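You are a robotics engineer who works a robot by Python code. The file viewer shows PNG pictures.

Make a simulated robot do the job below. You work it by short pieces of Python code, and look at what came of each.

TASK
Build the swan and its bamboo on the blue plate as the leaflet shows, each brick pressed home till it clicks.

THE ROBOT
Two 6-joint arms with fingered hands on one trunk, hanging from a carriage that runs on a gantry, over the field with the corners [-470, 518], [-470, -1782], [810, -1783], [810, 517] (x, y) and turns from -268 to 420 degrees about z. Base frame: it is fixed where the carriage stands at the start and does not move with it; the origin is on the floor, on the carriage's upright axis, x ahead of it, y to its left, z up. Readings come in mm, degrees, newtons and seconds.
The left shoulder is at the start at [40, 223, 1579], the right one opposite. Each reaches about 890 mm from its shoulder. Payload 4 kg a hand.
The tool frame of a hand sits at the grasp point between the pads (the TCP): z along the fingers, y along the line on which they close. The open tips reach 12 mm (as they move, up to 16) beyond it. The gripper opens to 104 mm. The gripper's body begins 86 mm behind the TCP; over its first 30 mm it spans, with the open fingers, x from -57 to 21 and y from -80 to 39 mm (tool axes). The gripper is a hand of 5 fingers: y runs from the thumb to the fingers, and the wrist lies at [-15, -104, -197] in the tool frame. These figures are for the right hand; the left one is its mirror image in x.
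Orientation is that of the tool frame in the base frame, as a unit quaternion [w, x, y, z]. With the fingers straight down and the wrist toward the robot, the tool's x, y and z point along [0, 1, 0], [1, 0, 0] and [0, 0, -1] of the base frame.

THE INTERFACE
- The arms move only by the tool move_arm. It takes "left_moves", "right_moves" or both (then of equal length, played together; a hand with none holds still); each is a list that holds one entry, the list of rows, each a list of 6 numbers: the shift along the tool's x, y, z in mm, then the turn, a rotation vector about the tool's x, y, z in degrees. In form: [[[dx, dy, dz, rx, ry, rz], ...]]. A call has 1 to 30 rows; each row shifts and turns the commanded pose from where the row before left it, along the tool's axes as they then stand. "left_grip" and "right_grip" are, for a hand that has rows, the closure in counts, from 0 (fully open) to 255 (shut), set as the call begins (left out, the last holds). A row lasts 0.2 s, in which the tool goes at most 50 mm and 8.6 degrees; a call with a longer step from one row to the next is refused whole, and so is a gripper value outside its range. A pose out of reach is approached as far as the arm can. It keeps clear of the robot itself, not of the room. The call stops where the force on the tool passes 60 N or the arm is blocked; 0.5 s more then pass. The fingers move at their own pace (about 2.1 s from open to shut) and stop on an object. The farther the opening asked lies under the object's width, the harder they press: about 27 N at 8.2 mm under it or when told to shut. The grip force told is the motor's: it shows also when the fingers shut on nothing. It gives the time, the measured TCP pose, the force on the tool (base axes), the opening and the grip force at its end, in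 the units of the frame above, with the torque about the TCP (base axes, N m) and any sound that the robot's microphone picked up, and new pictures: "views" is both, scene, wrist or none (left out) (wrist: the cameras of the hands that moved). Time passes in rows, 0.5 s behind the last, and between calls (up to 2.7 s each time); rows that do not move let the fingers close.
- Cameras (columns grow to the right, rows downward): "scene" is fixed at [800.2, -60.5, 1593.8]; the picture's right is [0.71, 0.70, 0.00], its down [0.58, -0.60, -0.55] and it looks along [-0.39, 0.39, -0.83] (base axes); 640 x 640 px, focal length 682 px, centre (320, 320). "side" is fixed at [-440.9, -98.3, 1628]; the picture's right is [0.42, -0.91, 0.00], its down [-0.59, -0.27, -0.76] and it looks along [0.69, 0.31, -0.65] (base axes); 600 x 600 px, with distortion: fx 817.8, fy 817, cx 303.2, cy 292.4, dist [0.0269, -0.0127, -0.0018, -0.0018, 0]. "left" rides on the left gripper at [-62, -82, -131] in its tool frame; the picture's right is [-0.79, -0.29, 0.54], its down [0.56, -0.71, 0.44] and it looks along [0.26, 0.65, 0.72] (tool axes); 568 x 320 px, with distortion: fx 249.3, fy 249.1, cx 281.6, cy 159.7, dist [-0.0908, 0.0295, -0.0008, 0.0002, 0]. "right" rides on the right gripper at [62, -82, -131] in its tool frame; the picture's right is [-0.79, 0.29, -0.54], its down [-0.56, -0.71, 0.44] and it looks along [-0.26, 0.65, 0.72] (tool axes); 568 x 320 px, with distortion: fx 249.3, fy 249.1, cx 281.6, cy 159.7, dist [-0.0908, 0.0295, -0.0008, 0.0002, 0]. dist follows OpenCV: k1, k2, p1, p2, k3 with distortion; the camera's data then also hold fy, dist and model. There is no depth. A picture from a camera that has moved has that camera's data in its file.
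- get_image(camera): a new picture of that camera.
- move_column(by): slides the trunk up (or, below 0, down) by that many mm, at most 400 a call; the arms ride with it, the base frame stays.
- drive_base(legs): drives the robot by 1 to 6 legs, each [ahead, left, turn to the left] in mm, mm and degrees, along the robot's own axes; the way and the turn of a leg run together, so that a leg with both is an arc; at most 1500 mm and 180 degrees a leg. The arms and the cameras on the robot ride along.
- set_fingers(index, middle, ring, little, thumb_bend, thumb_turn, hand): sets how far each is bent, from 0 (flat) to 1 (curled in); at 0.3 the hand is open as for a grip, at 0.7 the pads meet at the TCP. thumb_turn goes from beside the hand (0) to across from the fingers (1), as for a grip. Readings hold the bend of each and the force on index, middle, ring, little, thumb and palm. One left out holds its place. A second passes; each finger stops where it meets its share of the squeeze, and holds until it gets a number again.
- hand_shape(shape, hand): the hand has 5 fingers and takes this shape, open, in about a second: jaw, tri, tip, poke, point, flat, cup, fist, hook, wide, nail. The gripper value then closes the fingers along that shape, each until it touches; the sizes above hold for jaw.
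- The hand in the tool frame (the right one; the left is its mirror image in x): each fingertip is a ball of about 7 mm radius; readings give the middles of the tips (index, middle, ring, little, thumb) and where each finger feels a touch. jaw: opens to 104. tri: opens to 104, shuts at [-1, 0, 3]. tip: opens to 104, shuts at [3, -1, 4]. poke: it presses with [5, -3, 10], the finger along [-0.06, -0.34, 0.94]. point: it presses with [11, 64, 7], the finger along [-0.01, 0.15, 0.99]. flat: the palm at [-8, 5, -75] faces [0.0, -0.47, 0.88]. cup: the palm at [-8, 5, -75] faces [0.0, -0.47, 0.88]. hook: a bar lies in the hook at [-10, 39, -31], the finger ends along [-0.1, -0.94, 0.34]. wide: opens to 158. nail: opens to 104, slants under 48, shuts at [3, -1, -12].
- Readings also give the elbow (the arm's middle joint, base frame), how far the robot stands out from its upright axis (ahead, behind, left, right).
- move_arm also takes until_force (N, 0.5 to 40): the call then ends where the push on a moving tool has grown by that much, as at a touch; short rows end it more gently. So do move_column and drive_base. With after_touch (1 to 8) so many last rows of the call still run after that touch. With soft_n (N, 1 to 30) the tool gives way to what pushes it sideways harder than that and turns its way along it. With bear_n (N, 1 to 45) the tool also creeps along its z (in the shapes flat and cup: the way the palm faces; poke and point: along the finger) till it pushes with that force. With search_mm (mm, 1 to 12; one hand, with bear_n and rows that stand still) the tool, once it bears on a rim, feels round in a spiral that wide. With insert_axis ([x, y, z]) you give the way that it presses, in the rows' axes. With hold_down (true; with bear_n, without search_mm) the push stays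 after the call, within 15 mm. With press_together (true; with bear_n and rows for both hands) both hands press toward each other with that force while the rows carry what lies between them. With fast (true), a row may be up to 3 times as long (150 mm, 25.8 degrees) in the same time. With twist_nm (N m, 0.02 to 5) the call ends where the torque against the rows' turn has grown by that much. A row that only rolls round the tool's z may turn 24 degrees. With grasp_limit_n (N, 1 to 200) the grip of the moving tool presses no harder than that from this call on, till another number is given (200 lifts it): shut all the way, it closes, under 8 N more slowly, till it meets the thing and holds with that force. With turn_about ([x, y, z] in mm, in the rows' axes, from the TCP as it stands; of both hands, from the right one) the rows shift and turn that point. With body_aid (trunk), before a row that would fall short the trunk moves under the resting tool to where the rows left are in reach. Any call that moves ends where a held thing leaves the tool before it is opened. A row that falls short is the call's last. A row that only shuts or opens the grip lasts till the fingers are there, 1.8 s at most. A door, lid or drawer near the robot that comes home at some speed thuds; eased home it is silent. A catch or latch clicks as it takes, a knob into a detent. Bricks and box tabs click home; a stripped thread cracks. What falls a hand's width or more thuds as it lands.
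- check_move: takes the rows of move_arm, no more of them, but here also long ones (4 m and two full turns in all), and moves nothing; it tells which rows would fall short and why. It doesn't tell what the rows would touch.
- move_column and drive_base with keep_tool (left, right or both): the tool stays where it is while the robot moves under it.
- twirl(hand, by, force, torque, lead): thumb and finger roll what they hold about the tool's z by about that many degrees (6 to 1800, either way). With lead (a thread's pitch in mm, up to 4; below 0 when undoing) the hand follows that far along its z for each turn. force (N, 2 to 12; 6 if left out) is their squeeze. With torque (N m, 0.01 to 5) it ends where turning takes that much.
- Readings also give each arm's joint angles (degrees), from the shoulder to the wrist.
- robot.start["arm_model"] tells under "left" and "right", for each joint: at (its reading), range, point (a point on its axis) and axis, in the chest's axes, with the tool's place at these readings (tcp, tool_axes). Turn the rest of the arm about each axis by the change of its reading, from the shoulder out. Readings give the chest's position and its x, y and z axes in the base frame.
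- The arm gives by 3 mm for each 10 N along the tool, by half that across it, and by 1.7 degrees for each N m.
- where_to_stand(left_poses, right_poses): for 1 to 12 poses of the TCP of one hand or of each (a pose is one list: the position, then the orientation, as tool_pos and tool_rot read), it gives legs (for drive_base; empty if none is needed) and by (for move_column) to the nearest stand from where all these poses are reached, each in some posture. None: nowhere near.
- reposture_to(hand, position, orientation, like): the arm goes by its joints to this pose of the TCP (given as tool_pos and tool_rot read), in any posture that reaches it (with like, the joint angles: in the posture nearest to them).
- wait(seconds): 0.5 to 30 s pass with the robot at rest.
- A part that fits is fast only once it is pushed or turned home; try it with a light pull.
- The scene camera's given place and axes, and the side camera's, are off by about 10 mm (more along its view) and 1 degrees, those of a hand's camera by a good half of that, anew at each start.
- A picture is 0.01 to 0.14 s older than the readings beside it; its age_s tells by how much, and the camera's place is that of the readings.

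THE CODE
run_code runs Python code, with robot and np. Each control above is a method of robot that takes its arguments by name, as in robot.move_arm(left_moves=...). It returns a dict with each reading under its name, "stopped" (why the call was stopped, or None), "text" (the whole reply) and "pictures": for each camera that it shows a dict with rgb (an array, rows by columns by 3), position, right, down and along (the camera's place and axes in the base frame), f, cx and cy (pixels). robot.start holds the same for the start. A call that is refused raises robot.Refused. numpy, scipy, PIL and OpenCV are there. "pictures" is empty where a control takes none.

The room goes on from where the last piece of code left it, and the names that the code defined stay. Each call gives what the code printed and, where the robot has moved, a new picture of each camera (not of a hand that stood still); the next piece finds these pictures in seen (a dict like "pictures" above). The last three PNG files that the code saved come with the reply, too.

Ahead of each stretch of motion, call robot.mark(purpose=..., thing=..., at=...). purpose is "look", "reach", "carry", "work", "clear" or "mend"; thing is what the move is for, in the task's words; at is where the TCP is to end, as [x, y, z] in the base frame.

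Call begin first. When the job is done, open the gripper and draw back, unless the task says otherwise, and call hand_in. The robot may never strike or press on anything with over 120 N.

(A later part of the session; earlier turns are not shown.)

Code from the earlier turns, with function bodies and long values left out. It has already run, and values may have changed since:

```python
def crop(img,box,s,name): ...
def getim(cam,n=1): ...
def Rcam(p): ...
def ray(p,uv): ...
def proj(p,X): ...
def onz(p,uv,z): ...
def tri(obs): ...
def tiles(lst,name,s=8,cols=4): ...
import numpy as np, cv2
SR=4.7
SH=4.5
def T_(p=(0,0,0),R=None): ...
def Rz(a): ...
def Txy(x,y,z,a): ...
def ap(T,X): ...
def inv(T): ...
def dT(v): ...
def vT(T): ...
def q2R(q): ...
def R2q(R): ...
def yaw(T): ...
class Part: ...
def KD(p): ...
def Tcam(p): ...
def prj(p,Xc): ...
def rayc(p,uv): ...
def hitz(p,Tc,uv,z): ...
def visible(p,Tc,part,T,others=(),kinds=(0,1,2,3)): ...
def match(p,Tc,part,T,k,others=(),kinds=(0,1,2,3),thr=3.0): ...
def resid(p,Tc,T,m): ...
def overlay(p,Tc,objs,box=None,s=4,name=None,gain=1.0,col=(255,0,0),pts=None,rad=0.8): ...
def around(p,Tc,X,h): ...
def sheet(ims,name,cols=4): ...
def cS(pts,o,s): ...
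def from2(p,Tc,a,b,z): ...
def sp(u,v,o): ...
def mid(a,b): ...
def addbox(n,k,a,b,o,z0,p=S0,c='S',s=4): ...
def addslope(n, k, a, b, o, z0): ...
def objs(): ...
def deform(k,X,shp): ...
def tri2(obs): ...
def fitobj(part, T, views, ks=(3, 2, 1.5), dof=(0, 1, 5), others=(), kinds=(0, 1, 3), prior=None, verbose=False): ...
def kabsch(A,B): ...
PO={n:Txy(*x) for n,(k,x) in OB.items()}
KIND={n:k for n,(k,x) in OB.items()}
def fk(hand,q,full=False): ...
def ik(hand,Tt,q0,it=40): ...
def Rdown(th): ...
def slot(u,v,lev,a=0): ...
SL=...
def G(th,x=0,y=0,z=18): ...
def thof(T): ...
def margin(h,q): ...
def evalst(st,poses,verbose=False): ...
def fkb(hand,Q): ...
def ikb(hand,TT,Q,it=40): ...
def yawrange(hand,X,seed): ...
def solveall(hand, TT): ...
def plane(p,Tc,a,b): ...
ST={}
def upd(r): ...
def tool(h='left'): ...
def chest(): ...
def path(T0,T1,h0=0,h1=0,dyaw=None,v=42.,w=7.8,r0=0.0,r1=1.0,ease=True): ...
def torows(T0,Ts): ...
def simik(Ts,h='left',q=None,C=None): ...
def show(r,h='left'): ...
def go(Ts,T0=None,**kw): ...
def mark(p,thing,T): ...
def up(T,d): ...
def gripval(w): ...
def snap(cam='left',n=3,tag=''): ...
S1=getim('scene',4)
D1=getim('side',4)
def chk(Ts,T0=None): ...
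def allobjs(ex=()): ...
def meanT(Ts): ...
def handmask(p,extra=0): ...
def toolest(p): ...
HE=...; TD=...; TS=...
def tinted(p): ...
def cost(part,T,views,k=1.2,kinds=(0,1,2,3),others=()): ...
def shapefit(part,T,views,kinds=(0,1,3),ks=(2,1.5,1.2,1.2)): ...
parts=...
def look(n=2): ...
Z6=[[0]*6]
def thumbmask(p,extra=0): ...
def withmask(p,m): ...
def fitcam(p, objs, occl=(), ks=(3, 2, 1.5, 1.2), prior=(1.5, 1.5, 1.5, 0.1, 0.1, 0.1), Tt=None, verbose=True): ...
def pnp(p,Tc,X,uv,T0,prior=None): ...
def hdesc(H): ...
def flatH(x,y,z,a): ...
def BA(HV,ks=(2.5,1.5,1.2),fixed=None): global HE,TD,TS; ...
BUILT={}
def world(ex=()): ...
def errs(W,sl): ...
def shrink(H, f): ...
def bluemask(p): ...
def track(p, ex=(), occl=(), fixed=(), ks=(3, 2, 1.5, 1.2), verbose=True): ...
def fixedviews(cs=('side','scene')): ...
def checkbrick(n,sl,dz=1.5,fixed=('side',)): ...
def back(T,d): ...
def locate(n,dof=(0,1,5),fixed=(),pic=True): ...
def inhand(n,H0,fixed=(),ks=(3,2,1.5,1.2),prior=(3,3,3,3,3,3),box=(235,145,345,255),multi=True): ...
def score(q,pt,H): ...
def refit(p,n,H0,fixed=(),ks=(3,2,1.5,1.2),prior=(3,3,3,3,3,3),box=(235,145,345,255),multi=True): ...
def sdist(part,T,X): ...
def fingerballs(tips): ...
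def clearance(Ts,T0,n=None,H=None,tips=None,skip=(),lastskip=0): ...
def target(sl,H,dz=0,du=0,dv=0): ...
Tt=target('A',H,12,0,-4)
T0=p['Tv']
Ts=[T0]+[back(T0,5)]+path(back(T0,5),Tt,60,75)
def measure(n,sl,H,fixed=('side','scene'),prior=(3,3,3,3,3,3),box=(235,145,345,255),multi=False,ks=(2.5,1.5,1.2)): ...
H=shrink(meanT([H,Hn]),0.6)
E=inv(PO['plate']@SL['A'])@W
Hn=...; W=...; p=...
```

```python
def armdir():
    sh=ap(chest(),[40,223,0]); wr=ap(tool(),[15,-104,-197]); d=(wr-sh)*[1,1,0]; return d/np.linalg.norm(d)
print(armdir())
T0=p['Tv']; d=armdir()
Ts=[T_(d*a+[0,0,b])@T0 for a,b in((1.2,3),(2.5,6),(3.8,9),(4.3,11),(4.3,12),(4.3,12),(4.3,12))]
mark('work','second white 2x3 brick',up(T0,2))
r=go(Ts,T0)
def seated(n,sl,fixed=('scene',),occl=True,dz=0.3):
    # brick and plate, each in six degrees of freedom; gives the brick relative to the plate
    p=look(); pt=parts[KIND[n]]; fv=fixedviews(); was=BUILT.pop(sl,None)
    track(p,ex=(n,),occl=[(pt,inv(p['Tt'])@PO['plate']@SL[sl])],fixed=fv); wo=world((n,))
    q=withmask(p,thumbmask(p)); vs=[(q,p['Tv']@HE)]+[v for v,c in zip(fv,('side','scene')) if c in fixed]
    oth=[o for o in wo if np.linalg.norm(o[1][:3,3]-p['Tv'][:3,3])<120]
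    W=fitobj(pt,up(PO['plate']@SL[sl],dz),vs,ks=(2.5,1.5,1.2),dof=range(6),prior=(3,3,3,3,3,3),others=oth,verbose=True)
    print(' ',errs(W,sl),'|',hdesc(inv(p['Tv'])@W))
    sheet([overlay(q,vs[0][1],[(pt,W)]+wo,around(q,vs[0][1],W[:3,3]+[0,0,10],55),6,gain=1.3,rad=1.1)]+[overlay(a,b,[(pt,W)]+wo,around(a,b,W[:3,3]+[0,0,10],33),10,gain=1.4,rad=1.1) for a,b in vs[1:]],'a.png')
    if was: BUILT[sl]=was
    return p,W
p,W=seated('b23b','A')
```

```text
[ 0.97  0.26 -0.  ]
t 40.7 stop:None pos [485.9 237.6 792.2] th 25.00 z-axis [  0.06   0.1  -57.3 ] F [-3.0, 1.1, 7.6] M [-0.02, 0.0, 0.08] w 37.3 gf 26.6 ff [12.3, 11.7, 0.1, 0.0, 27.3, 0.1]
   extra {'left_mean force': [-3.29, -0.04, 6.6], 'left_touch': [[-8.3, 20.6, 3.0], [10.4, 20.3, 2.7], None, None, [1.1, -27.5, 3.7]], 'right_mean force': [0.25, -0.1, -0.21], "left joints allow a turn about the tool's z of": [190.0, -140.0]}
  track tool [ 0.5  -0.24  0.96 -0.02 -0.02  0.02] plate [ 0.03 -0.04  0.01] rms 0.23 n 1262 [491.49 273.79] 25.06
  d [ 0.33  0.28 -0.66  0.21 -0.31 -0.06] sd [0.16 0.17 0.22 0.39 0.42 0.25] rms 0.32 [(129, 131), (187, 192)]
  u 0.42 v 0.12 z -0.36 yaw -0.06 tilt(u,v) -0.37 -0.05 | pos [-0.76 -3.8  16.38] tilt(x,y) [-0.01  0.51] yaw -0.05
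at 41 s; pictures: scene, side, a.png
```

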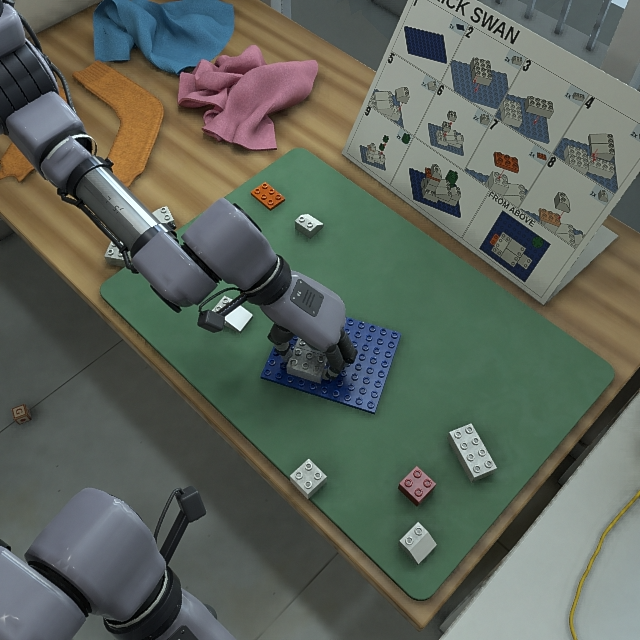

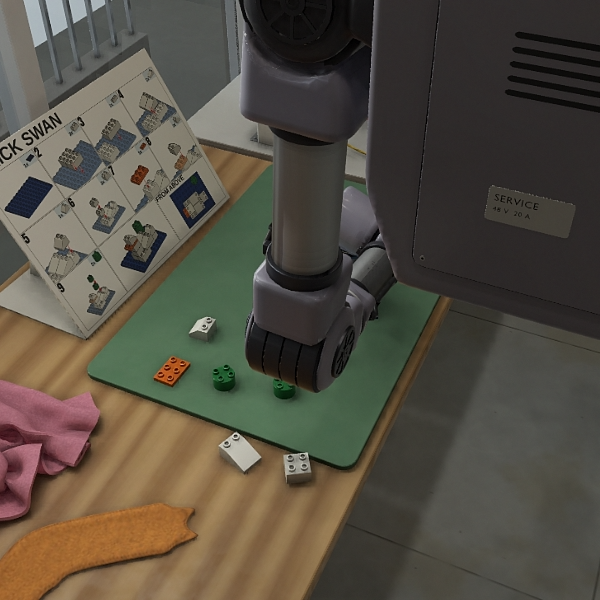

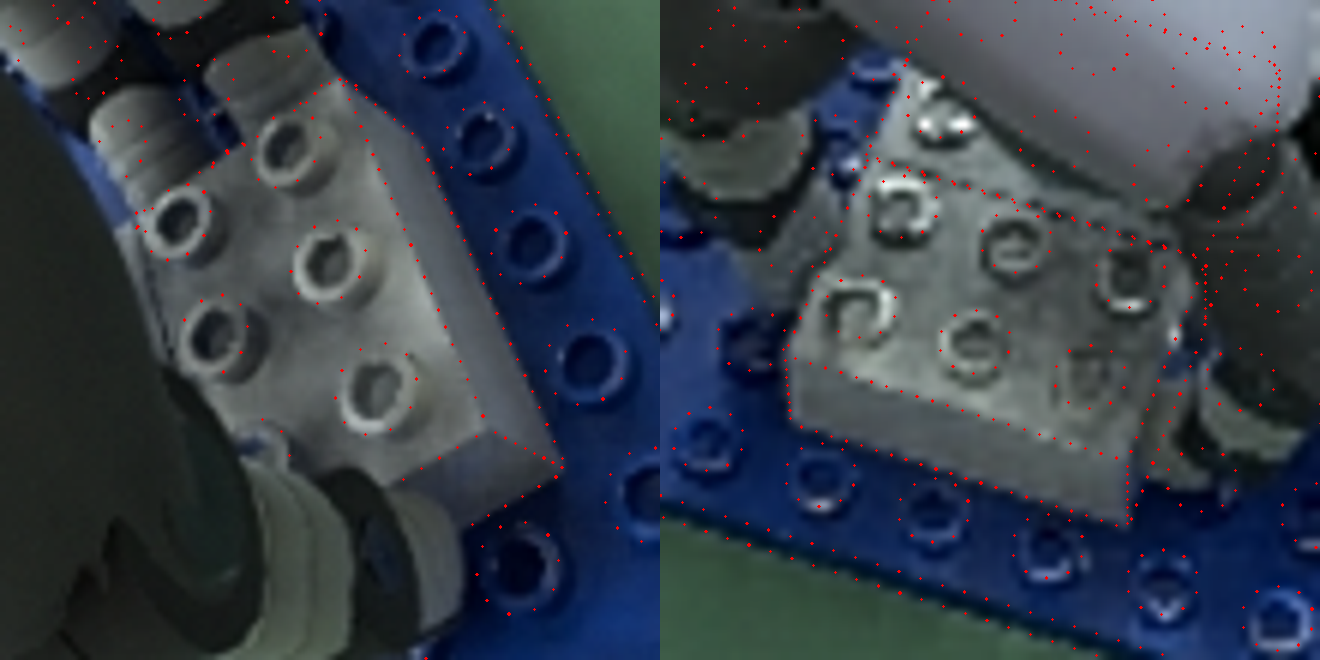

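```python
BUILT['A']='b23b'
T0=p['Tv']
r=go([T_(-d*0.4+[0,0,2.5])@T0,T_(-d*0.8+[0,0,4.8])@T0]+[T_(-d*0.8+[0,0,4.8])@T0]*3,T0)
def platetilt():
    S=getim('scene',2); S['mask']=bluemask(S); Dd=getim('side',2); Dd['mask']=bluemask(Dd)
    W=fitobj(parts['plate'],PO['plate'],[(S,TS),(Dd,TD)],ks=(2.5,1.5,1.2),dof=range(6),kinds=(0,3),others=[(parts[KIND[n]],PO['plate']@SL[s_]) for s_,n in BUILT.items()],prior=[3]*6,verbose=True); return W
platetilt(); p,W=seated('b23b','A')
```

```text
t 41.9 stop:None pos [484.6 237.2 795.1] th 24.91 z-axis [  0.    0.  -57.3] F [-0.2, -0.6, -0.7] M [0.02, -0.01, -0.01] w 36.8 gf 26.9 ff [13.0, 13.2, 0.0, 0.1, 26.2, 0.0]
   extra {'left_mean force': [-0.06, -0.07, -0.72], 'left_touch': [[-8.2, 21.0, 3.3], [10.1, 21.1, 3.0], None, None, [0.9, -26.4, 3.0]], 'right_mean force': [-0.36, -0.11, 0.29], "left joints allow a turn about the tool's z of": [190.0, -140.0]}
  d [-0.52 -1.06  1.75 -0.4   0.46 -0.3 ] sd [0.42 0.52 1.13 0.24 0.38 0.15] rms 0.28 [(552, 575)]
  track tool [-0.   -0.92 -0.53 -0.15 -0.18 -0.06] plate [-0.9  -0.38 -0.35] rms 0.25 n 1260 [490.59 273.4 ] 24.71
  d [ 0.39  0.15 -0.06 -0.33 -0.29 -0.33] sd [0.16 0.17 0.23 0.41 0.43 0.24] rms 0.32 [(137, 139), (182, 192)]
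  u 0.42 v -0.03 z 0.24 yaw -0.33 tilt(u,v) -0.12 0.42 | pos [-0.79 -2.75 17.53] tilt(x,y) [-0.28  0.09] yaw 0.49
at 42 s; pictures: scene, side, a.png
```

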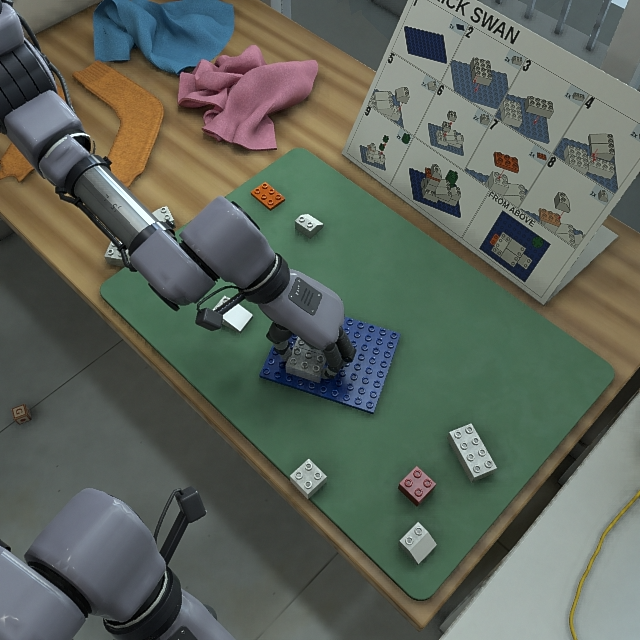

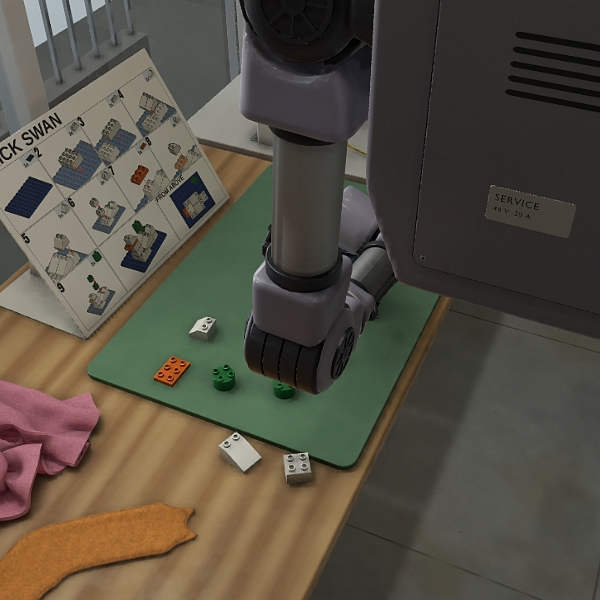

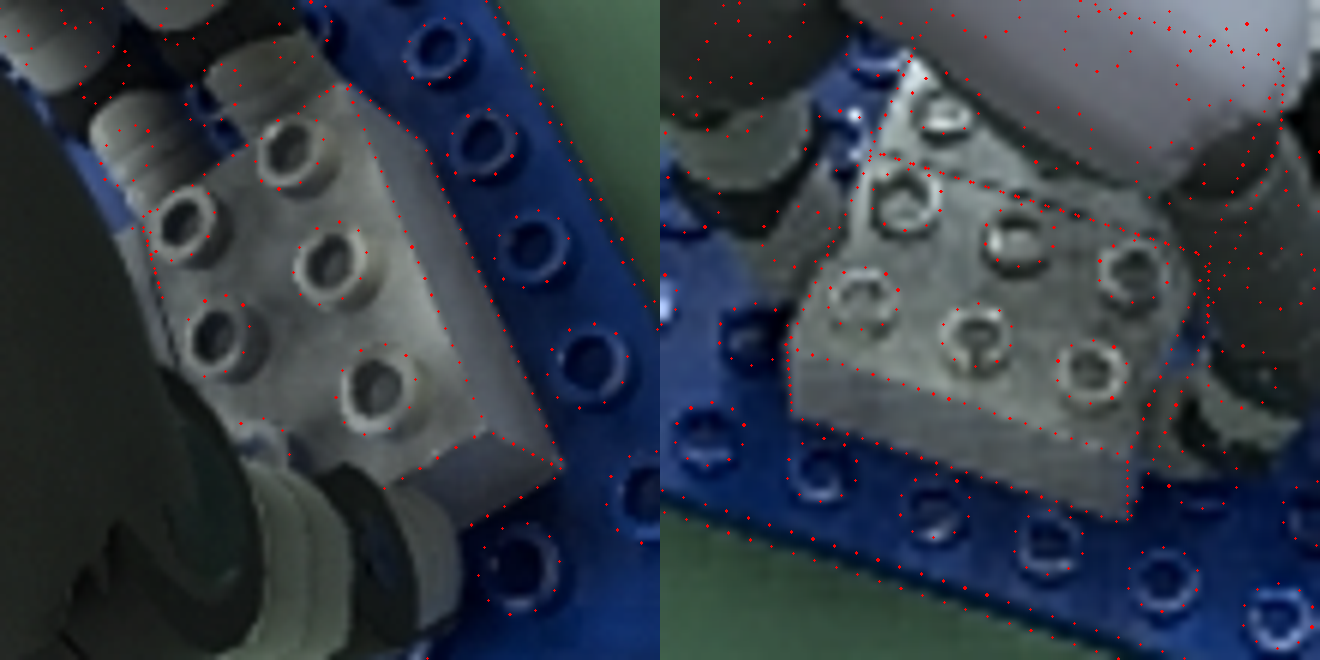

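```python
def stands(sts,items):
    TT=np.concatenate([inv(Txy(*s_))@np.array([T for _,T in items]) for s_ in sts]); Qa,ma=solveall('left',TT); Qa=Qa.reshape(len(sts),-1,7); ma=ma.reshape(len(sts),-1)
    print([n for n,_ in items])
    for s_,Q,m in zip(sts,Qa,ma): print(s_,' '.join('%d(q2 %d,q6 %d)'%(b,a[1],a[5]) for a,b in zip(Q,m)))
Pp=PO['plate']
items=[('b24',PO['b24']@G(90)),('C',Pp@SL['C']@G(90)),('s23a',PO['s23a']@G(-90,x=16)),('Wf',Pp@SL['Wf']@G(-90,x=16)),('s23b',PO['s23b']@G(0)),('Wn',Pp@SL['Wn']@G(0))]
stands([(x,y,1410,0) for x in (60,200,240) for y in (-93,-130,-170)],items)
```

```text
['b24', 'C', 's23a', 'Wf', 's23b', 'Wn']
(60, -93, 1410, 0) -10(q2 1,q6 -47) 22(q2 0,q6 -84) 12(q2 -10,q6 -83) 39(q2 25,q6 -75) 13(q2 0,q6 -46) 27(q2 4,q6 -48)
(60, -130, 1410, 0) -13(q2 4,q6 -46) 22(q2 2,q6 -82) 18(q2 -4,q6 -84) 39(q2 28,q6 -75) 13(q2 5,q6 -46) 32(q2 9,q6 -47)
(60, -170, 1410, 0) -15(q2 6,q6 -44) 18(q2 6,q6 -79) 24(q2 1,q6 -84) 35(q2 30,q6 -76) 13(q2 12,q6 -46) 36(q2 14,q6 -46)
(200, -93, 1410, 0) 25(q2 2,q6 -58) 21(q2 -1,q6 -92) 10(q2 -12,q6 -74) 48(q2 36,q6 -63) -3(q2 2,q6 -35) 28(q2 5,q6 -44)
(200, -130, 1410, 0) 29(q2 6,q6 -55) 23(q2 3,q6 -91) 17(q2 -5,q6 -76) 50(q2 40,q6 -63) -4(q2 8,q6 -35) 33(q2 12,q6 -43)
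(200, -170, 1410, 0) 30(q2 9,q6 -52) 24(q2 8,q6 -90) 24(q2 1,q6 -77) 51(q2 44,q6 -63) -4(q2 15,q6 -34) 30(q2 19,q6 -40)
(240, -93, 1410, 0) 25(q2 2,q6 -60) 21(q2 -1,q6 -92) 10(q2 -12,q6 -71) 41(q2 39,q6 -57) -11(q2 4,q6 -33) 29(q2 6,q6 -41)
(240, -130, 1410, 0) 29(q2 6,q6 -59) 22(q2 4,q6 -92) 17(q2 -5,q6 -72) 42(q2 44,q6 -56) -11(q2 9,q6 -33) 29(q2 13,q6 -39)
(240, -170, 1410, 0) 33(q2 10,q6 -56) 23(q2 9,q6 -91) 23(q2 1,q6 -73) 43(q2 48,q6 -57) -11(q2 15,q6 -32) 27(q2 21,q6 -37)
at 42 s; pictures: none, as the robot has not moved
```

```python
T0=p['Tv']
mark('clear','second white 2x3 brick',up(T0,30))
go([up(T0,-1.5),up(T0,-1.5),up(T0,6),up(T0,22)],T0,left_grip=gripval(58))
Tg=PO['b24']@G(90,z=17.5)@T_((0.5,0.7,0)); dr=np.array([145,-57,0.])
mark('reach','white 2x4 brick',Tg)
T0=tool(); Ts=path(T0,T_(-dr)@up(Tg,42),35,10); clearance(Ts,T0)
if chk(Ts,T0):
    go(Ts[:2],T0); 
    r=upd(robot.move_arm(left_moves=[torows(Ts[1],Ts[2:])],left_grip=gripval(47))); show(r)
    r=upd(robot.drive_base(legs=[[145,-57,0]])); show(r); print(ST['chest position'],ST['chest axes'])
    p=look(); track(p,fixed=fixedviews())
    p,W=locate('b24',fixed=[(S1,TS),(D1,TD)])
```

```text
t 43.2 stop:None pos [483.8 237.2 816.4] th 24.91 z-axis [  0.    0.  -57.3] F [-0.8, -0.2, -0.1] M [0.01, -0.02, 0.03] w 57.2 gf 0.0 ff [0.0, 0.1, 0.0, 0.0, 0.1, 0.0]
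   extra {"left joints allow a turn about the tool's z of": [190.0, -140.0]}
  clearance (fingers, load): {}
  rows 7 every row is in reach
  ik: end [ 15.   9.  61. -28. -63.  76.] err 0.0 step 8 margin 26 q6min 52
t 44.1 stop:None pos [506.6 264.  836.4] th 34.82 z-axis [ -0.11  -0.2  -57.3 ] F [0.2, 0.9, 0.6] M [-0.01, 0.03, 0.0] w 57.8 gf 0.1 ff [0.0, 0.0, 0.1, 0.0, 0.0, 0.0]
   extra {"left joints allow a turn about the tool's z of": [200.0, -140.0]}
t 45.5 stop:None pos [569.5 351.6 829.9] th 67.40 z-axis [ -0.13  -0.09 -57.3 ] F [-0.3, 0.2, 0.8] M [-0.03, 0.04, -0.02] w 47.0 gf 0.0 ff [0.1, 0.0, 0.0, 0.1, 0.1, 0.0]
   extra {"left joints allow a turn about the tool's z of": [130.0, -50.0]}
t 47.2 stop:None pos [718.1 291.4 831.3] th 67.16 z-axis [ -0.25  -0.07 -57.3 ] F [0.1, 0.2, 0.7] M [0.0, 0.01, -0.02] w 46.7 gf 0.1 ff [0.0, 0.1, 0.0, 0.0, 0.1, 0.1]
[206.0, -148.7, 1410.6] [[1.0, -0.0058, 0.0003], [0.0058, 1.0, -0.0001], [-0.0003, 0.0001, 1.0]]
  track tool [ 1.33 -0.08  0.02  0.    0.    0.06] plate [ 1.24 -0.38  0.32] rms 0.24 n 1429 [491.83 273.02] 25.03
  cam d [ 1.36 -0.   -0.23  0.    0.01  0.13] sd [0.1  0.09 0.19 0.06 0.06 0.06] rms 0.28 n 232
  d [ 0.03  0.11 -0.29] sd [0.07 0.06 0.17] rms 0.19 [(151, 157), (224, 236), (211, 216)]
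  in tool: pos [ 4.78 -1.43 59.93] tilt(x,y) [-0.13  0.19] yaw 0.25
at 47 s; pictures: scene, right, left, side, a.png
```

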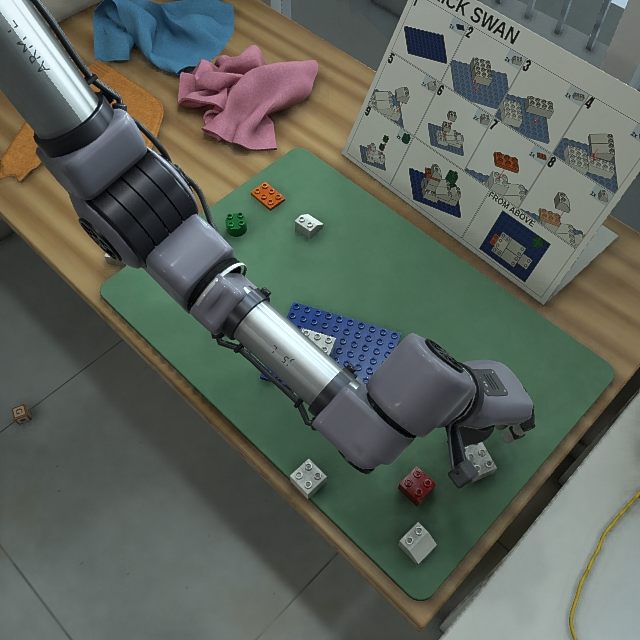

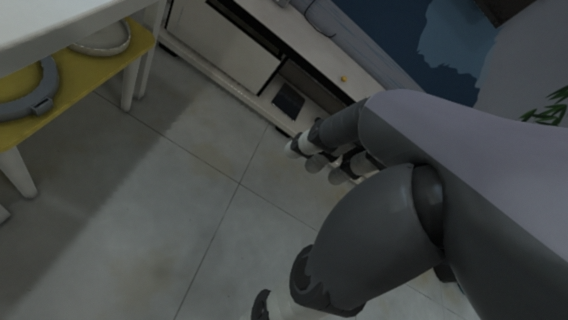

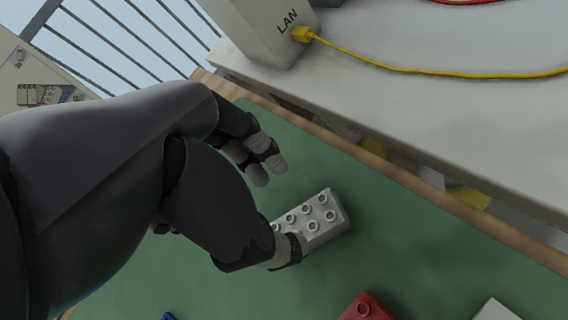

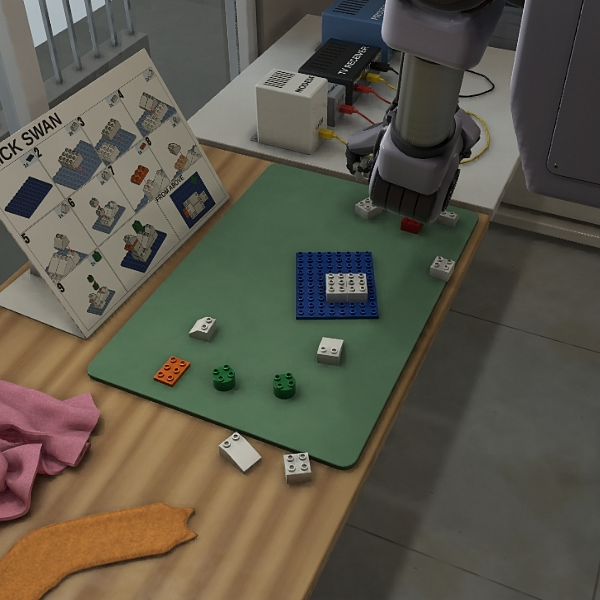

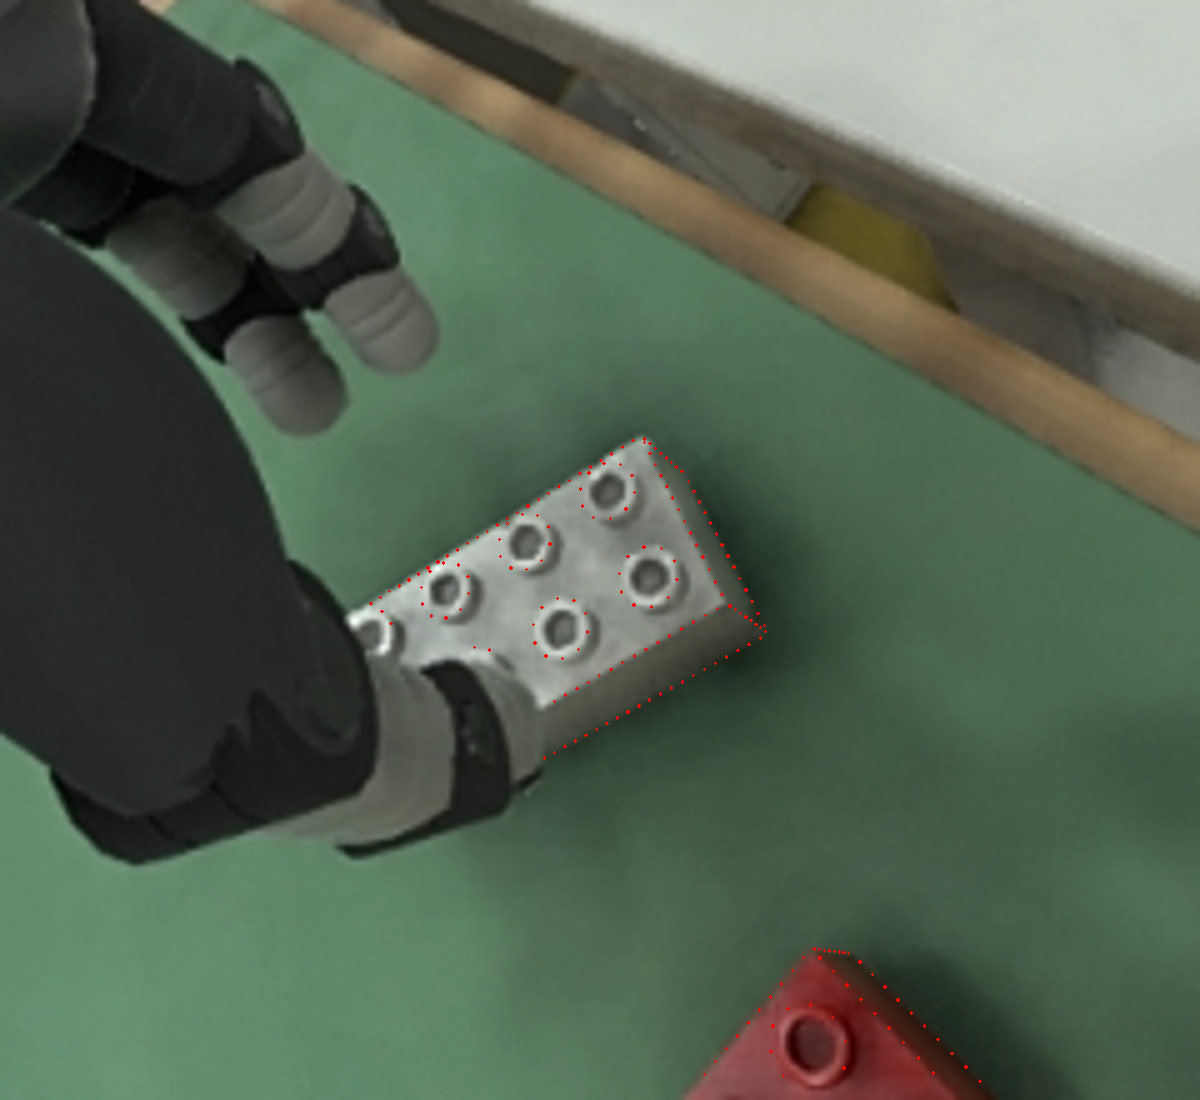

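```python
PO['b24']=W
def pick(n,Tg,thing,p,fixed=(),limit=5):
    mark('reach',thing,Tg)
    go(path(p['Tv'],Tg,v=18),p['Tv'])
    r=upd(robot.move_arm(left_moves=[Z6],left_grip=255,grasp_limit_n=limit)); show(r); print(ST['left_fingertips'])
    p=look(); pt=parts[KIND[n]]
    p['Tv']=fitcam(p,world((n,)),occl=[(pt,PO[n])],prior=(.7,.7,.7,.1,.1,.1))
    H0=inv(p['Tv'])@PO[n]; print('  before grip',hdesc(H0))
    return refit(p,n,H0,fixedviews(fixed) if fixed else ())
Tg=PO['b24']@G(90,z=17.5)@T_((0.5,0.7,0))
p,H=pick('b24',Tg,'white 2x4 brick',p)
```

```text
t 48.2 stop:None pos [711.5 292.8 788.5] th 67.16 z-axis [ -0.25  -0.07 -57.3 ] F [-0.7, -0.5, 0.3] M [0.0, 0.0, 0.0] w 46.7 gf 0.1 ff [0.1, 0.0, 0.1, 0.0, 0.0, 0.0]
   extra {"left joints allow a turn about the tool's z of": [110.0, -40.0]}
t 49.5 stop:None pos [711.5 292.8 788.9] th 67.16 z-axis [ -0.25  -0.07 -57.3 ] F [0.4, -0.6, -0.6] M [0.01, 0.02, 0.02] w 28.8 gf 5.1 ff [1.9, 1.9, 0.0, 0.1, 4.0, 0.0]
   extra {'left_mean force': [-0.11, 0.16, -0.17], 'left_touch': [[-7.1, 14.7, 3.6], [10.7, 15.1, 5.0], None, None, [-0.2, -16.5, 2.3]], 'right_mean force': [0.08, 0.01, -0.06], "left joints allow a turn about the tool's z of": [110.0, -40.0]}
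[[-6.7, 21.2, 3.8], [10.7, 20.7, 3.9], [26.3, -7.1, -56.7], [41.8, -9.5, -62.3], [0.0, -21.9, 3.4]]
  cam d [ 0.44 -0.29 -0.33  0.   -0.02 -0.11] sd [0.25 0.06 0.27 0.06 0.06 0.08] rms 0.33 n 63
  before grip pos [-1.67  0.98 18.18] tilt(x,y) [-0.09  0.2 ] yaw 0.04
  scores [0.52, 0.52, 0.52, 0.52]
  d [ 0.05  0.4  -0.47  0.14 -0.05 -0.11] sd [0.2  0.68 0.79 0.59 0.54 0.36] rms 0.19 [(133, 140)]
  pos [ 0.61 -0.63 18.93] tilt(x,y) [0.81 0.13] yaw -0.78
at 50 s; pictures: scene, left, side, a.png
```

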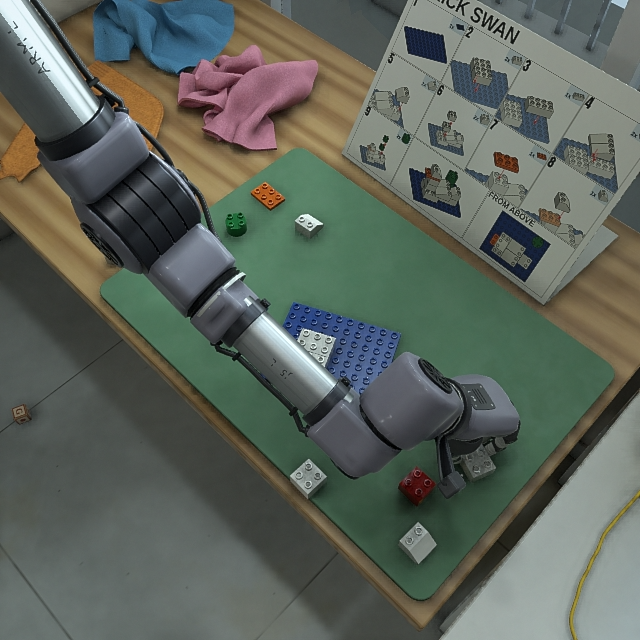

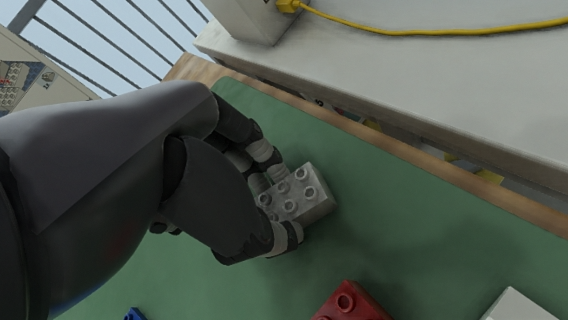

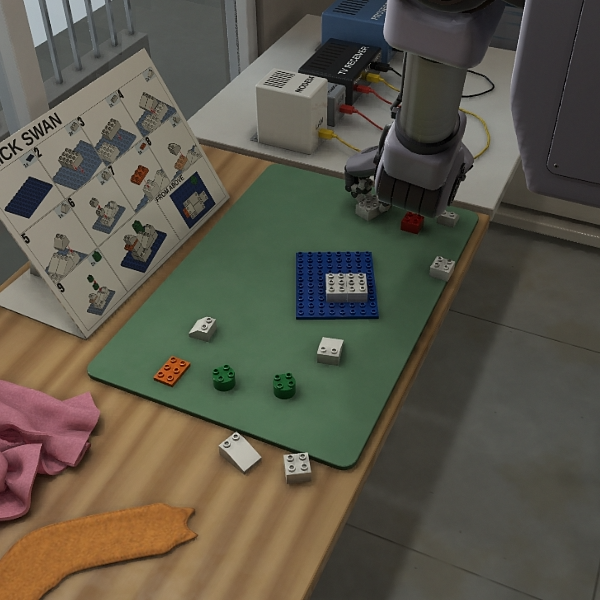

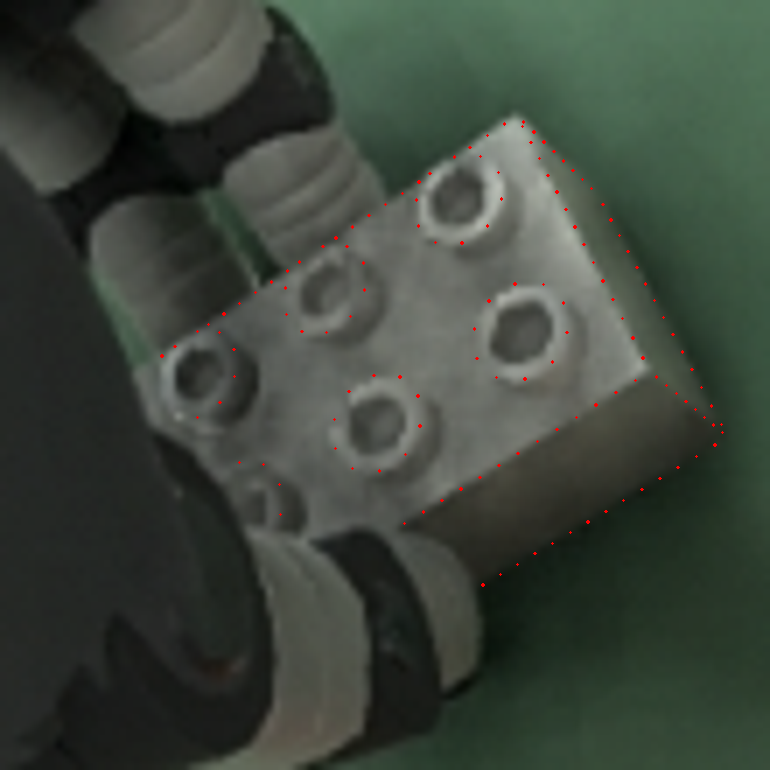

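```python
def carry(n,sl,H,thing,p,dz=12,du=0,dv=0,h0=55,h1=50,dyaw=None,run=True):
    Tt=target(sl,H,dz,du,dv); T0=p['Tv']
    Ts=[T0]+path(T0,Tt,h0,h1,dyaw=dyaw,r0=0.08,r1=0.92); clearance(Ts,T0,n,H)
    if chk(Ts,T0) and run:
        mark('carry',thing,target(sl,H)); go(Ts,T0,grasp_limit_n=200); print(ST['left_fingertips']); return True
H=shrink(T_((-0.3,-0.4,-0.6))@H,0.3)
if carry('b24','C',H,'white 2x4 brick',p,dz=12,du=6):
    p,Hn,W=measure('b24','C',H,fixed=('side','scene'))
```

```text
clearance (fingers, load): {'plate': (14.9, 7.6), 'b23a': (29.5, 14.2), 'b23b': (35.6, 14.2)}
  rows 9 every row is in reach
  ik: end [ -2.   7.  79. -26. -93. 116.] err 0.0 step 10 margin 20 q6min 56
t 51.8 stop:None pos [541.7 280.6 806.1] th 114.24 z-axis [  0.45   0.1  -57.3 ] F [-0.2, -0.1, 0.3] M [-0.04, 0.0, 0.03] w 22.0 gf 27.8 ff [13.5, 13.9, 0.0, 0.0, 27.5, 0.1]
   extra {'left_touch': [[-7.4, 14.6, 3.8], [10.3, 13.7, 3.7], None, None, [-0.7, -16.3, 3.7]], "left joints allow a turn about the tool's z of": [270.0, -60.0]}
[[-7.0, 18.6, 3.4], [9.8, 18.7, 4.2], [27.1, -3.8, -66.5], [43.2, -7.4, -70.2], [0.4, -21.0, 3.1]]
  track tool [-0.03 -0.01 -0.71 -0.03 -0.12  0.06] plate [ 0.08 -0.06  0.01] rms 0.23 n 1381 [491.91 272.96] 25.04
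  d [-0.25  0.23 -0.33 -0.47 -0.38 -0.18] sd [0.19 0.18 0.24 0.42 0.37 0.24] rms 0.34 [(140, 140), (100, 189), (114, 236)]
  u 7.49 v 1.29 z 10.06 yaw -0.26 tilt(u,v) -0.36 0.59 | pos [ 0.3  -0.73 18.66] tilt(x,y) [ 0.08 -0.55] yaw -0.61
at 52 s; pictures: scene, left, side, a.png
```

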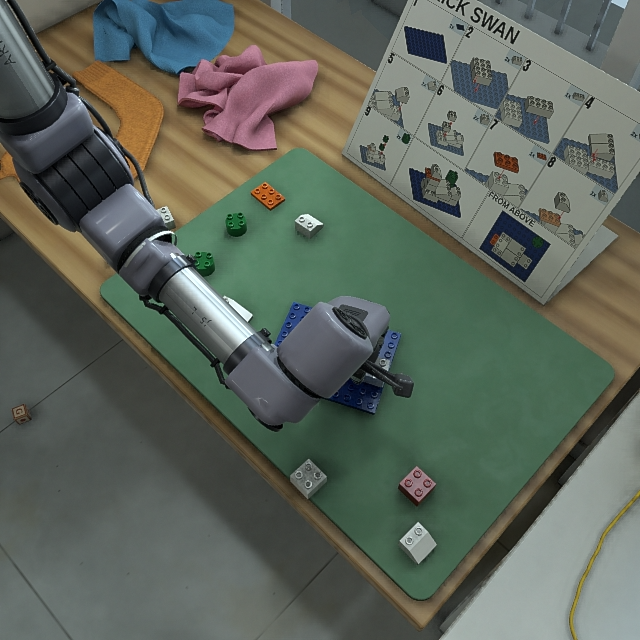

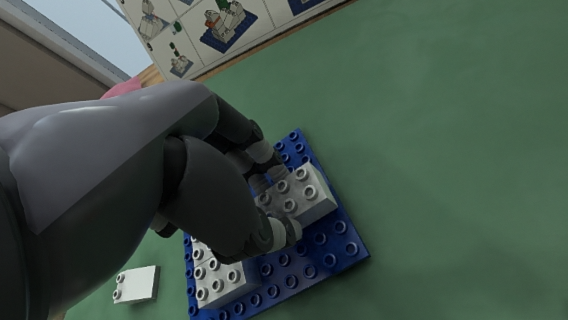

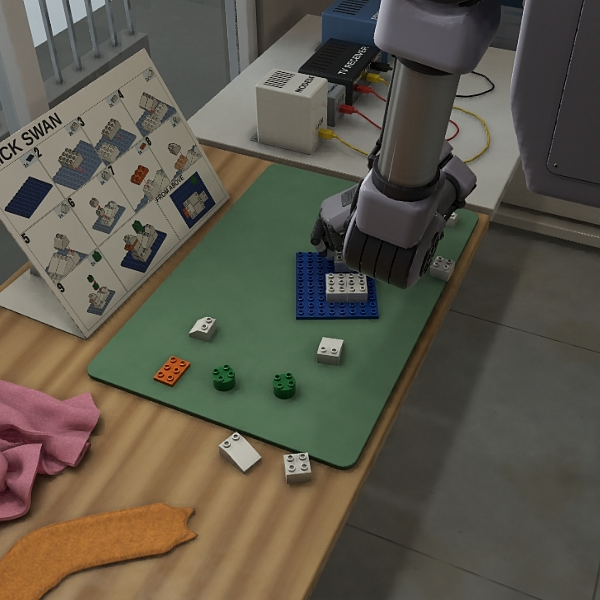

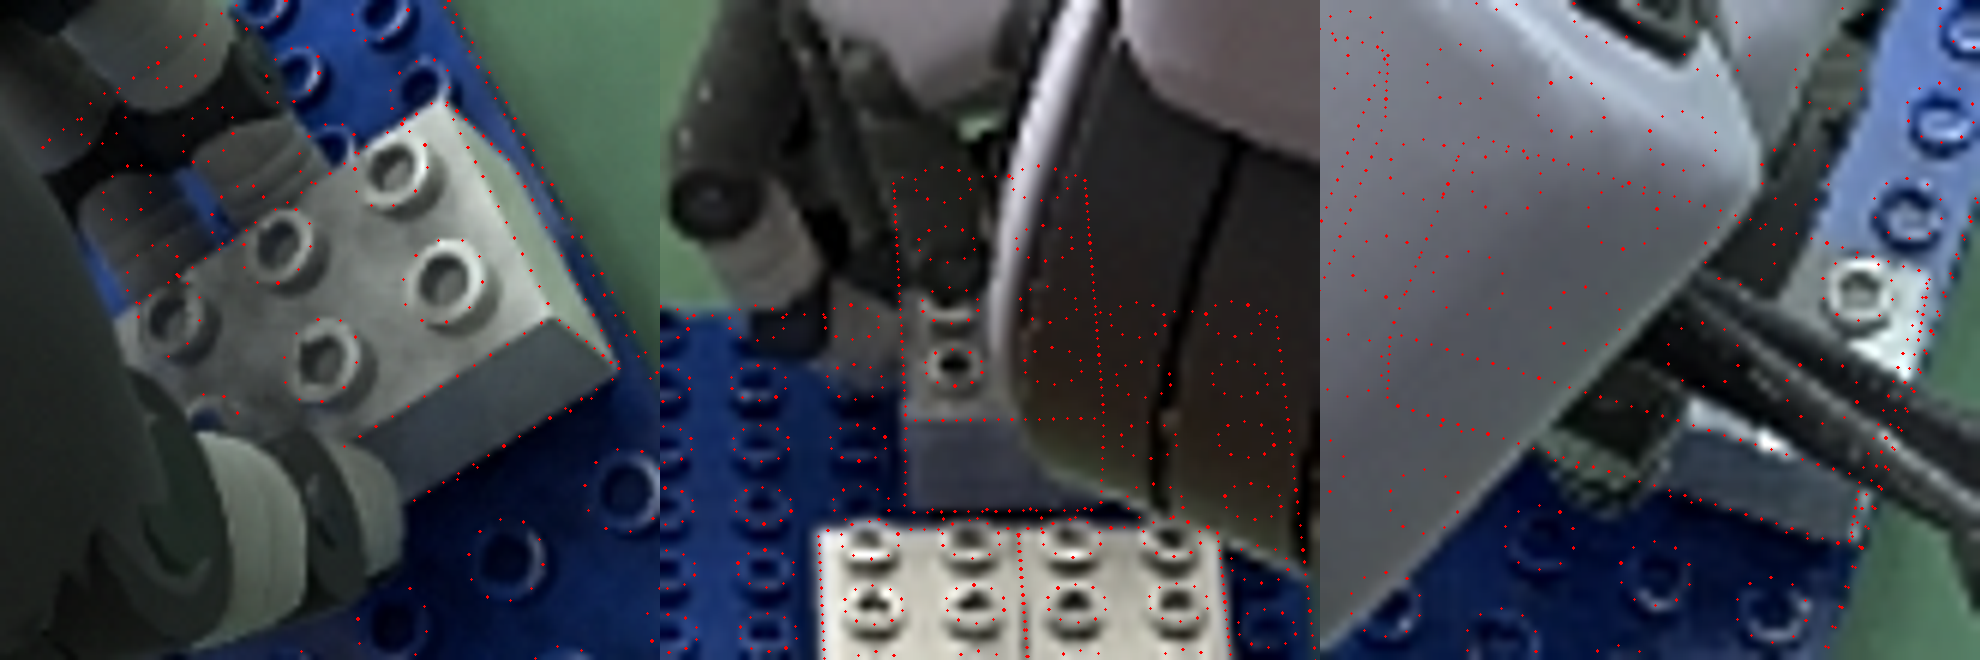

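```python
def setdown(n,sl,H,p,fixed,du=0,dv=0,thing=''):
    go(path(p['Tv'],target(sl,H,7.2,du,dv),v=3.5,ease=False),p['Tv'])
    p,Hn,W=measure(n,sl,H,fixed=fixed)
    E=inv(PO['plate']@SL[sl])@W; H=shrink(meanT([H,Hn]),0.6)
    if np.hypot(*E[:2,3])>3.2: print('TOO FAR'); return p,H,W,False
    mark('work',thing,target(sl,H))
    z0=E[2,3]; zs=[z0-0.8]+list(np.arange(min(5.2,z0-1.8),-2.5,-1.0))
    go([target(sl,H,z,du*0.1,dv*0.1) for z in zs],p['Tv'],until_force=5)
    p,Hn,W=measure(n,sl,H,fixed=fixed); E=inv(PO['plate']@SL[sl])@W
    return p,Hn,W,bool(E[2,3]<3.95 and np.hypot(*E[:2,3])<0.9)
def press(p,F=36,c=0.36,n=12,step=2.2):
    T0=p['Tv']; d=armdir()
    r=go([T_(-d*c*step*k+[0,0,-step*k])@T0 for k in range(1,n+1)],T0,until_force=F); print(ST['left_fingertips']); return r
H=shrink(meanT([H,Hn]),0.6)
p,Hn,W,ok=setdown('b24','C',H,p,('side',),du=1.3,thing='white 2x4 brick')
if ok:
    r=press(p,36); p,W=seated('b24','C',fixed=('side',))
```

```text
t 52.7 stop:None pos [535.8 276.2 803.7] th 114.13 z-axis [  0.18   0.27 -57.3 ] F [0.9, 0.6, -0.3] M [-0.01, 0.02, 0.0] w 22.0 gf 27.0 ff [13.5, 13.9, 0.1, 0.0, 27.5, 0.0]
   extra {'left_touch': [[-6.6, 15.4, 3.8], [9.9, 14.9, 3.8], None, None, [-0.3, -14.9, 3.7]], "left joints allow a turn about the tool's z of": [270.0, -60.0]}
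  track tool [ 0.01  0.43 -0.28 -0.01 -0.09  0.05] plate [-0.02  0.01 -0.02] rms 0.22 n 1406 [491.89 272.97] 25.01
  d [-0.59  0.3  -0.51 -0.52  0.4  -0.02] sd [0.21 0.21 0.28 0.46 0.39 0.25] rms 0.34 [(139, 139), (94, 173)]
  u 1.02 v -0.08 z 7.54 yaw -0.13 tilt(u,v) 0.26 0.29 | pos [ 0.64 -0.35 19.01] tilt(x,y) [ 0.67 -0.46] yaw -0.67
t 54.5 stop:stopped in row 7 (left hand): the force on the tool changed by as much as was asked; the commanded pose now lies on the row's line, as far along as the tool got pos [534.9 276.3 800. ] th 114.24 z-axis [  0.06   0.25 -57.3 ] F [-0.1, 0.2, -0.2] M [0.0, 0.0, -0.03] w 21.9 gf 27.1 ff [14.3, 12.7, 0.0, 0.0, 27.2, 0.0]
   extra {'left_touch': [[-7.0, 16.6, 4.7], [9.9, 14.7, 4.4], None, None, [0.1, -16.3, 3.1]], "left joints allow a turn about the tool's z of": [270.0, -60.0], 'stopped in row 7 (left hand)': "the force on the tool changed by as much as was asked; the commanded pose now lies on the row's line, as far along as the tool got"}
  track tool [ 0.32  0.25  0.29 -0.01 -0.08  0.07] plate [-0.   -0.01 -0.02] rms 0.24 n 1408 [491.89 272.97] 25.00
  d [ 0.22  0.28 -0.1  -0.45  0.22  0.96] sd [0.2  0.19 0.23 0.45 0.39 0.26] rms 0.31 [(127, 128), (124, 201)]
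  u -0.50 v 1.17 z 3.78 yaw 0.88 tilt(u,v) 0.45 0.27 | pos [ 0.08 -0.41 18.86] tilt(x,y) [ 0.62 -0.51] yaw -1.64
at 54 s; pictures: scene, left, side, a.png
```

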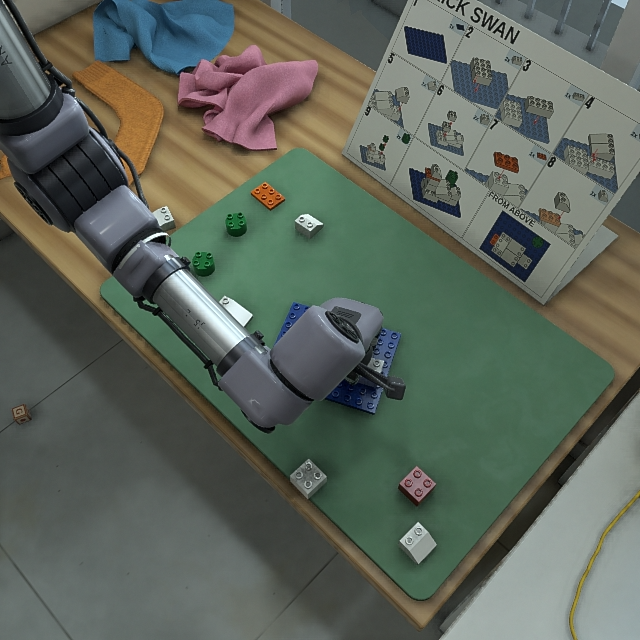

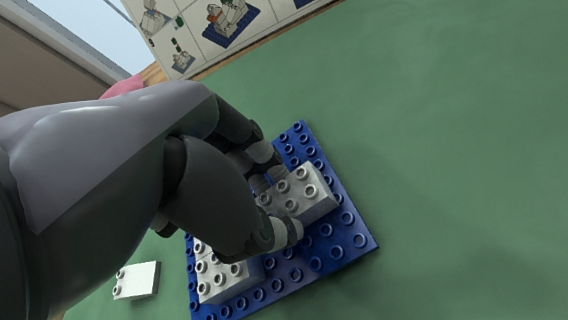

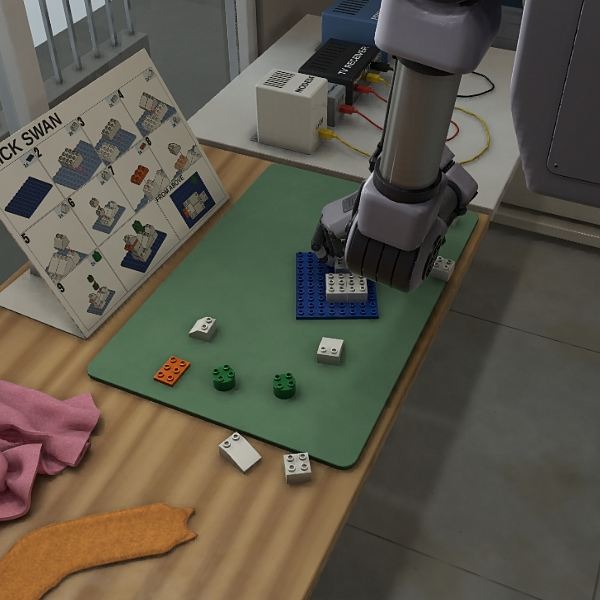

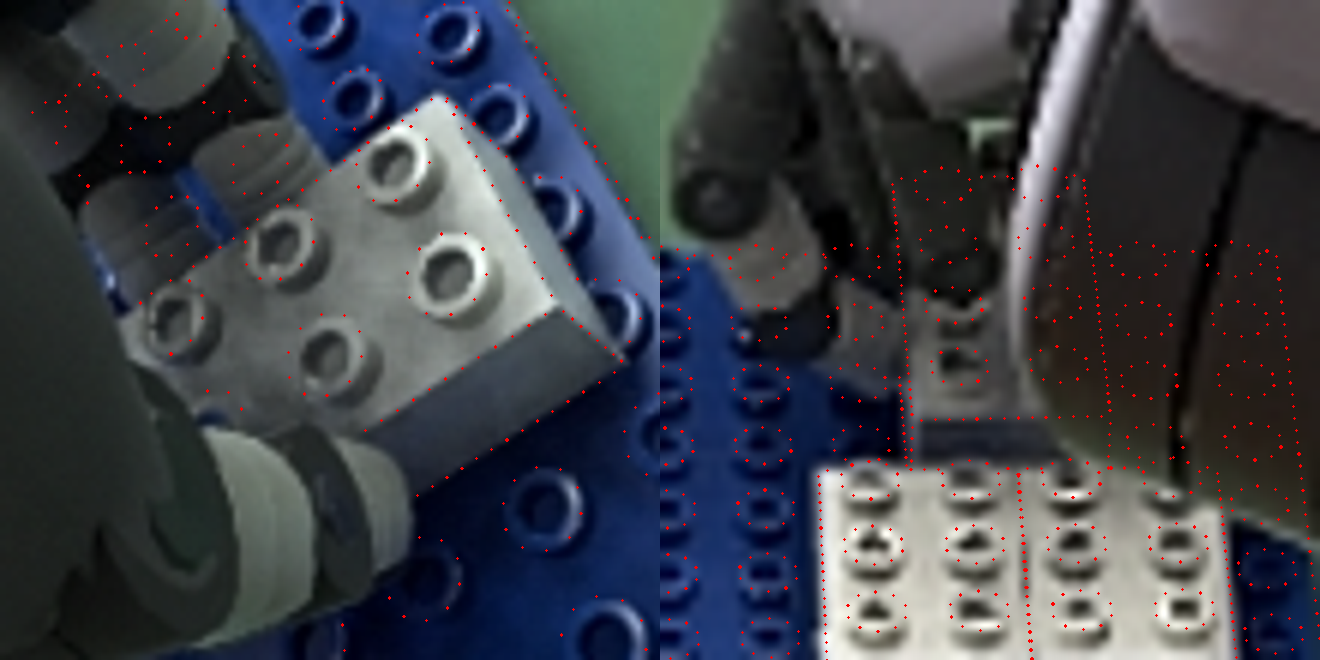

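```python
H=shrink(T_((-0.3,-0.4,-0.6))@Hn,0.6); print(errs(p['Tv']@H,'C'))
go([target('C',H,z,0.2,-0.1) for z in (4.6,3.8,3,2,1,0,-1,-2)],p['Tv'],until_force=5)
p,Hn,W=measure('b24','C',H,fixed=('side',))
```

```text
u -0.14 v 0.82 z 4.38 yaw 0.88 tilt(u,v) 0.20 0.07
t 56.3 stop:stopped in row 6 (left hand): the force on the tool changed by as much as was asked; the commanded pose now lies on the row's line, as far along as the tool got pos [535.  275.5 799. ] th 113.65 z-axis [  0.07   0.25 -57.3 ] F [-0.5, -0.5, 0.5] M [0.01, 0.01, 0.0] w 21.9 gf 26.9 ff [14.1, 13.4, 0.0, 0.1, 27.7, 0.0]
   extra {'left_touch': [[-7.8, 14.6, 4.0], [9.6, 14.6, 4.2], None, None, [0.6, -15.8, 2.7]], "left joints allow a turn about the tool's z of": [270.0, -60.0], 'stopped in row 6 (left hand)': "the force on the tool changed by as much as was asked; the commanded pose now lies on the row's line, as far along as the tool got"}
  track tool [ 0.09  0.75  0.39  0.01 -0.05  0.07] plate [-0.  0.  0.] rms 0.22 n 1392 [491.89 272.97] 25.00
  d [-0.77  0.18 -0.78 -0.07  0.1  -0.41] sd [0.23 0.21 0.25 0.45 0.42 0.27] rms 0.31 [(129, 129), (105, 169)]
  u -0.28 v 0.23 z 3.64 yaw -0.02 tilt(u,v) 0.30 0.19 | pos [ 0.36 -0.29 19.03] tilt(x,y) [ 0.49 -0.33] yaw -1.23
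at 56 s; pictures: scene, side, a.png
```

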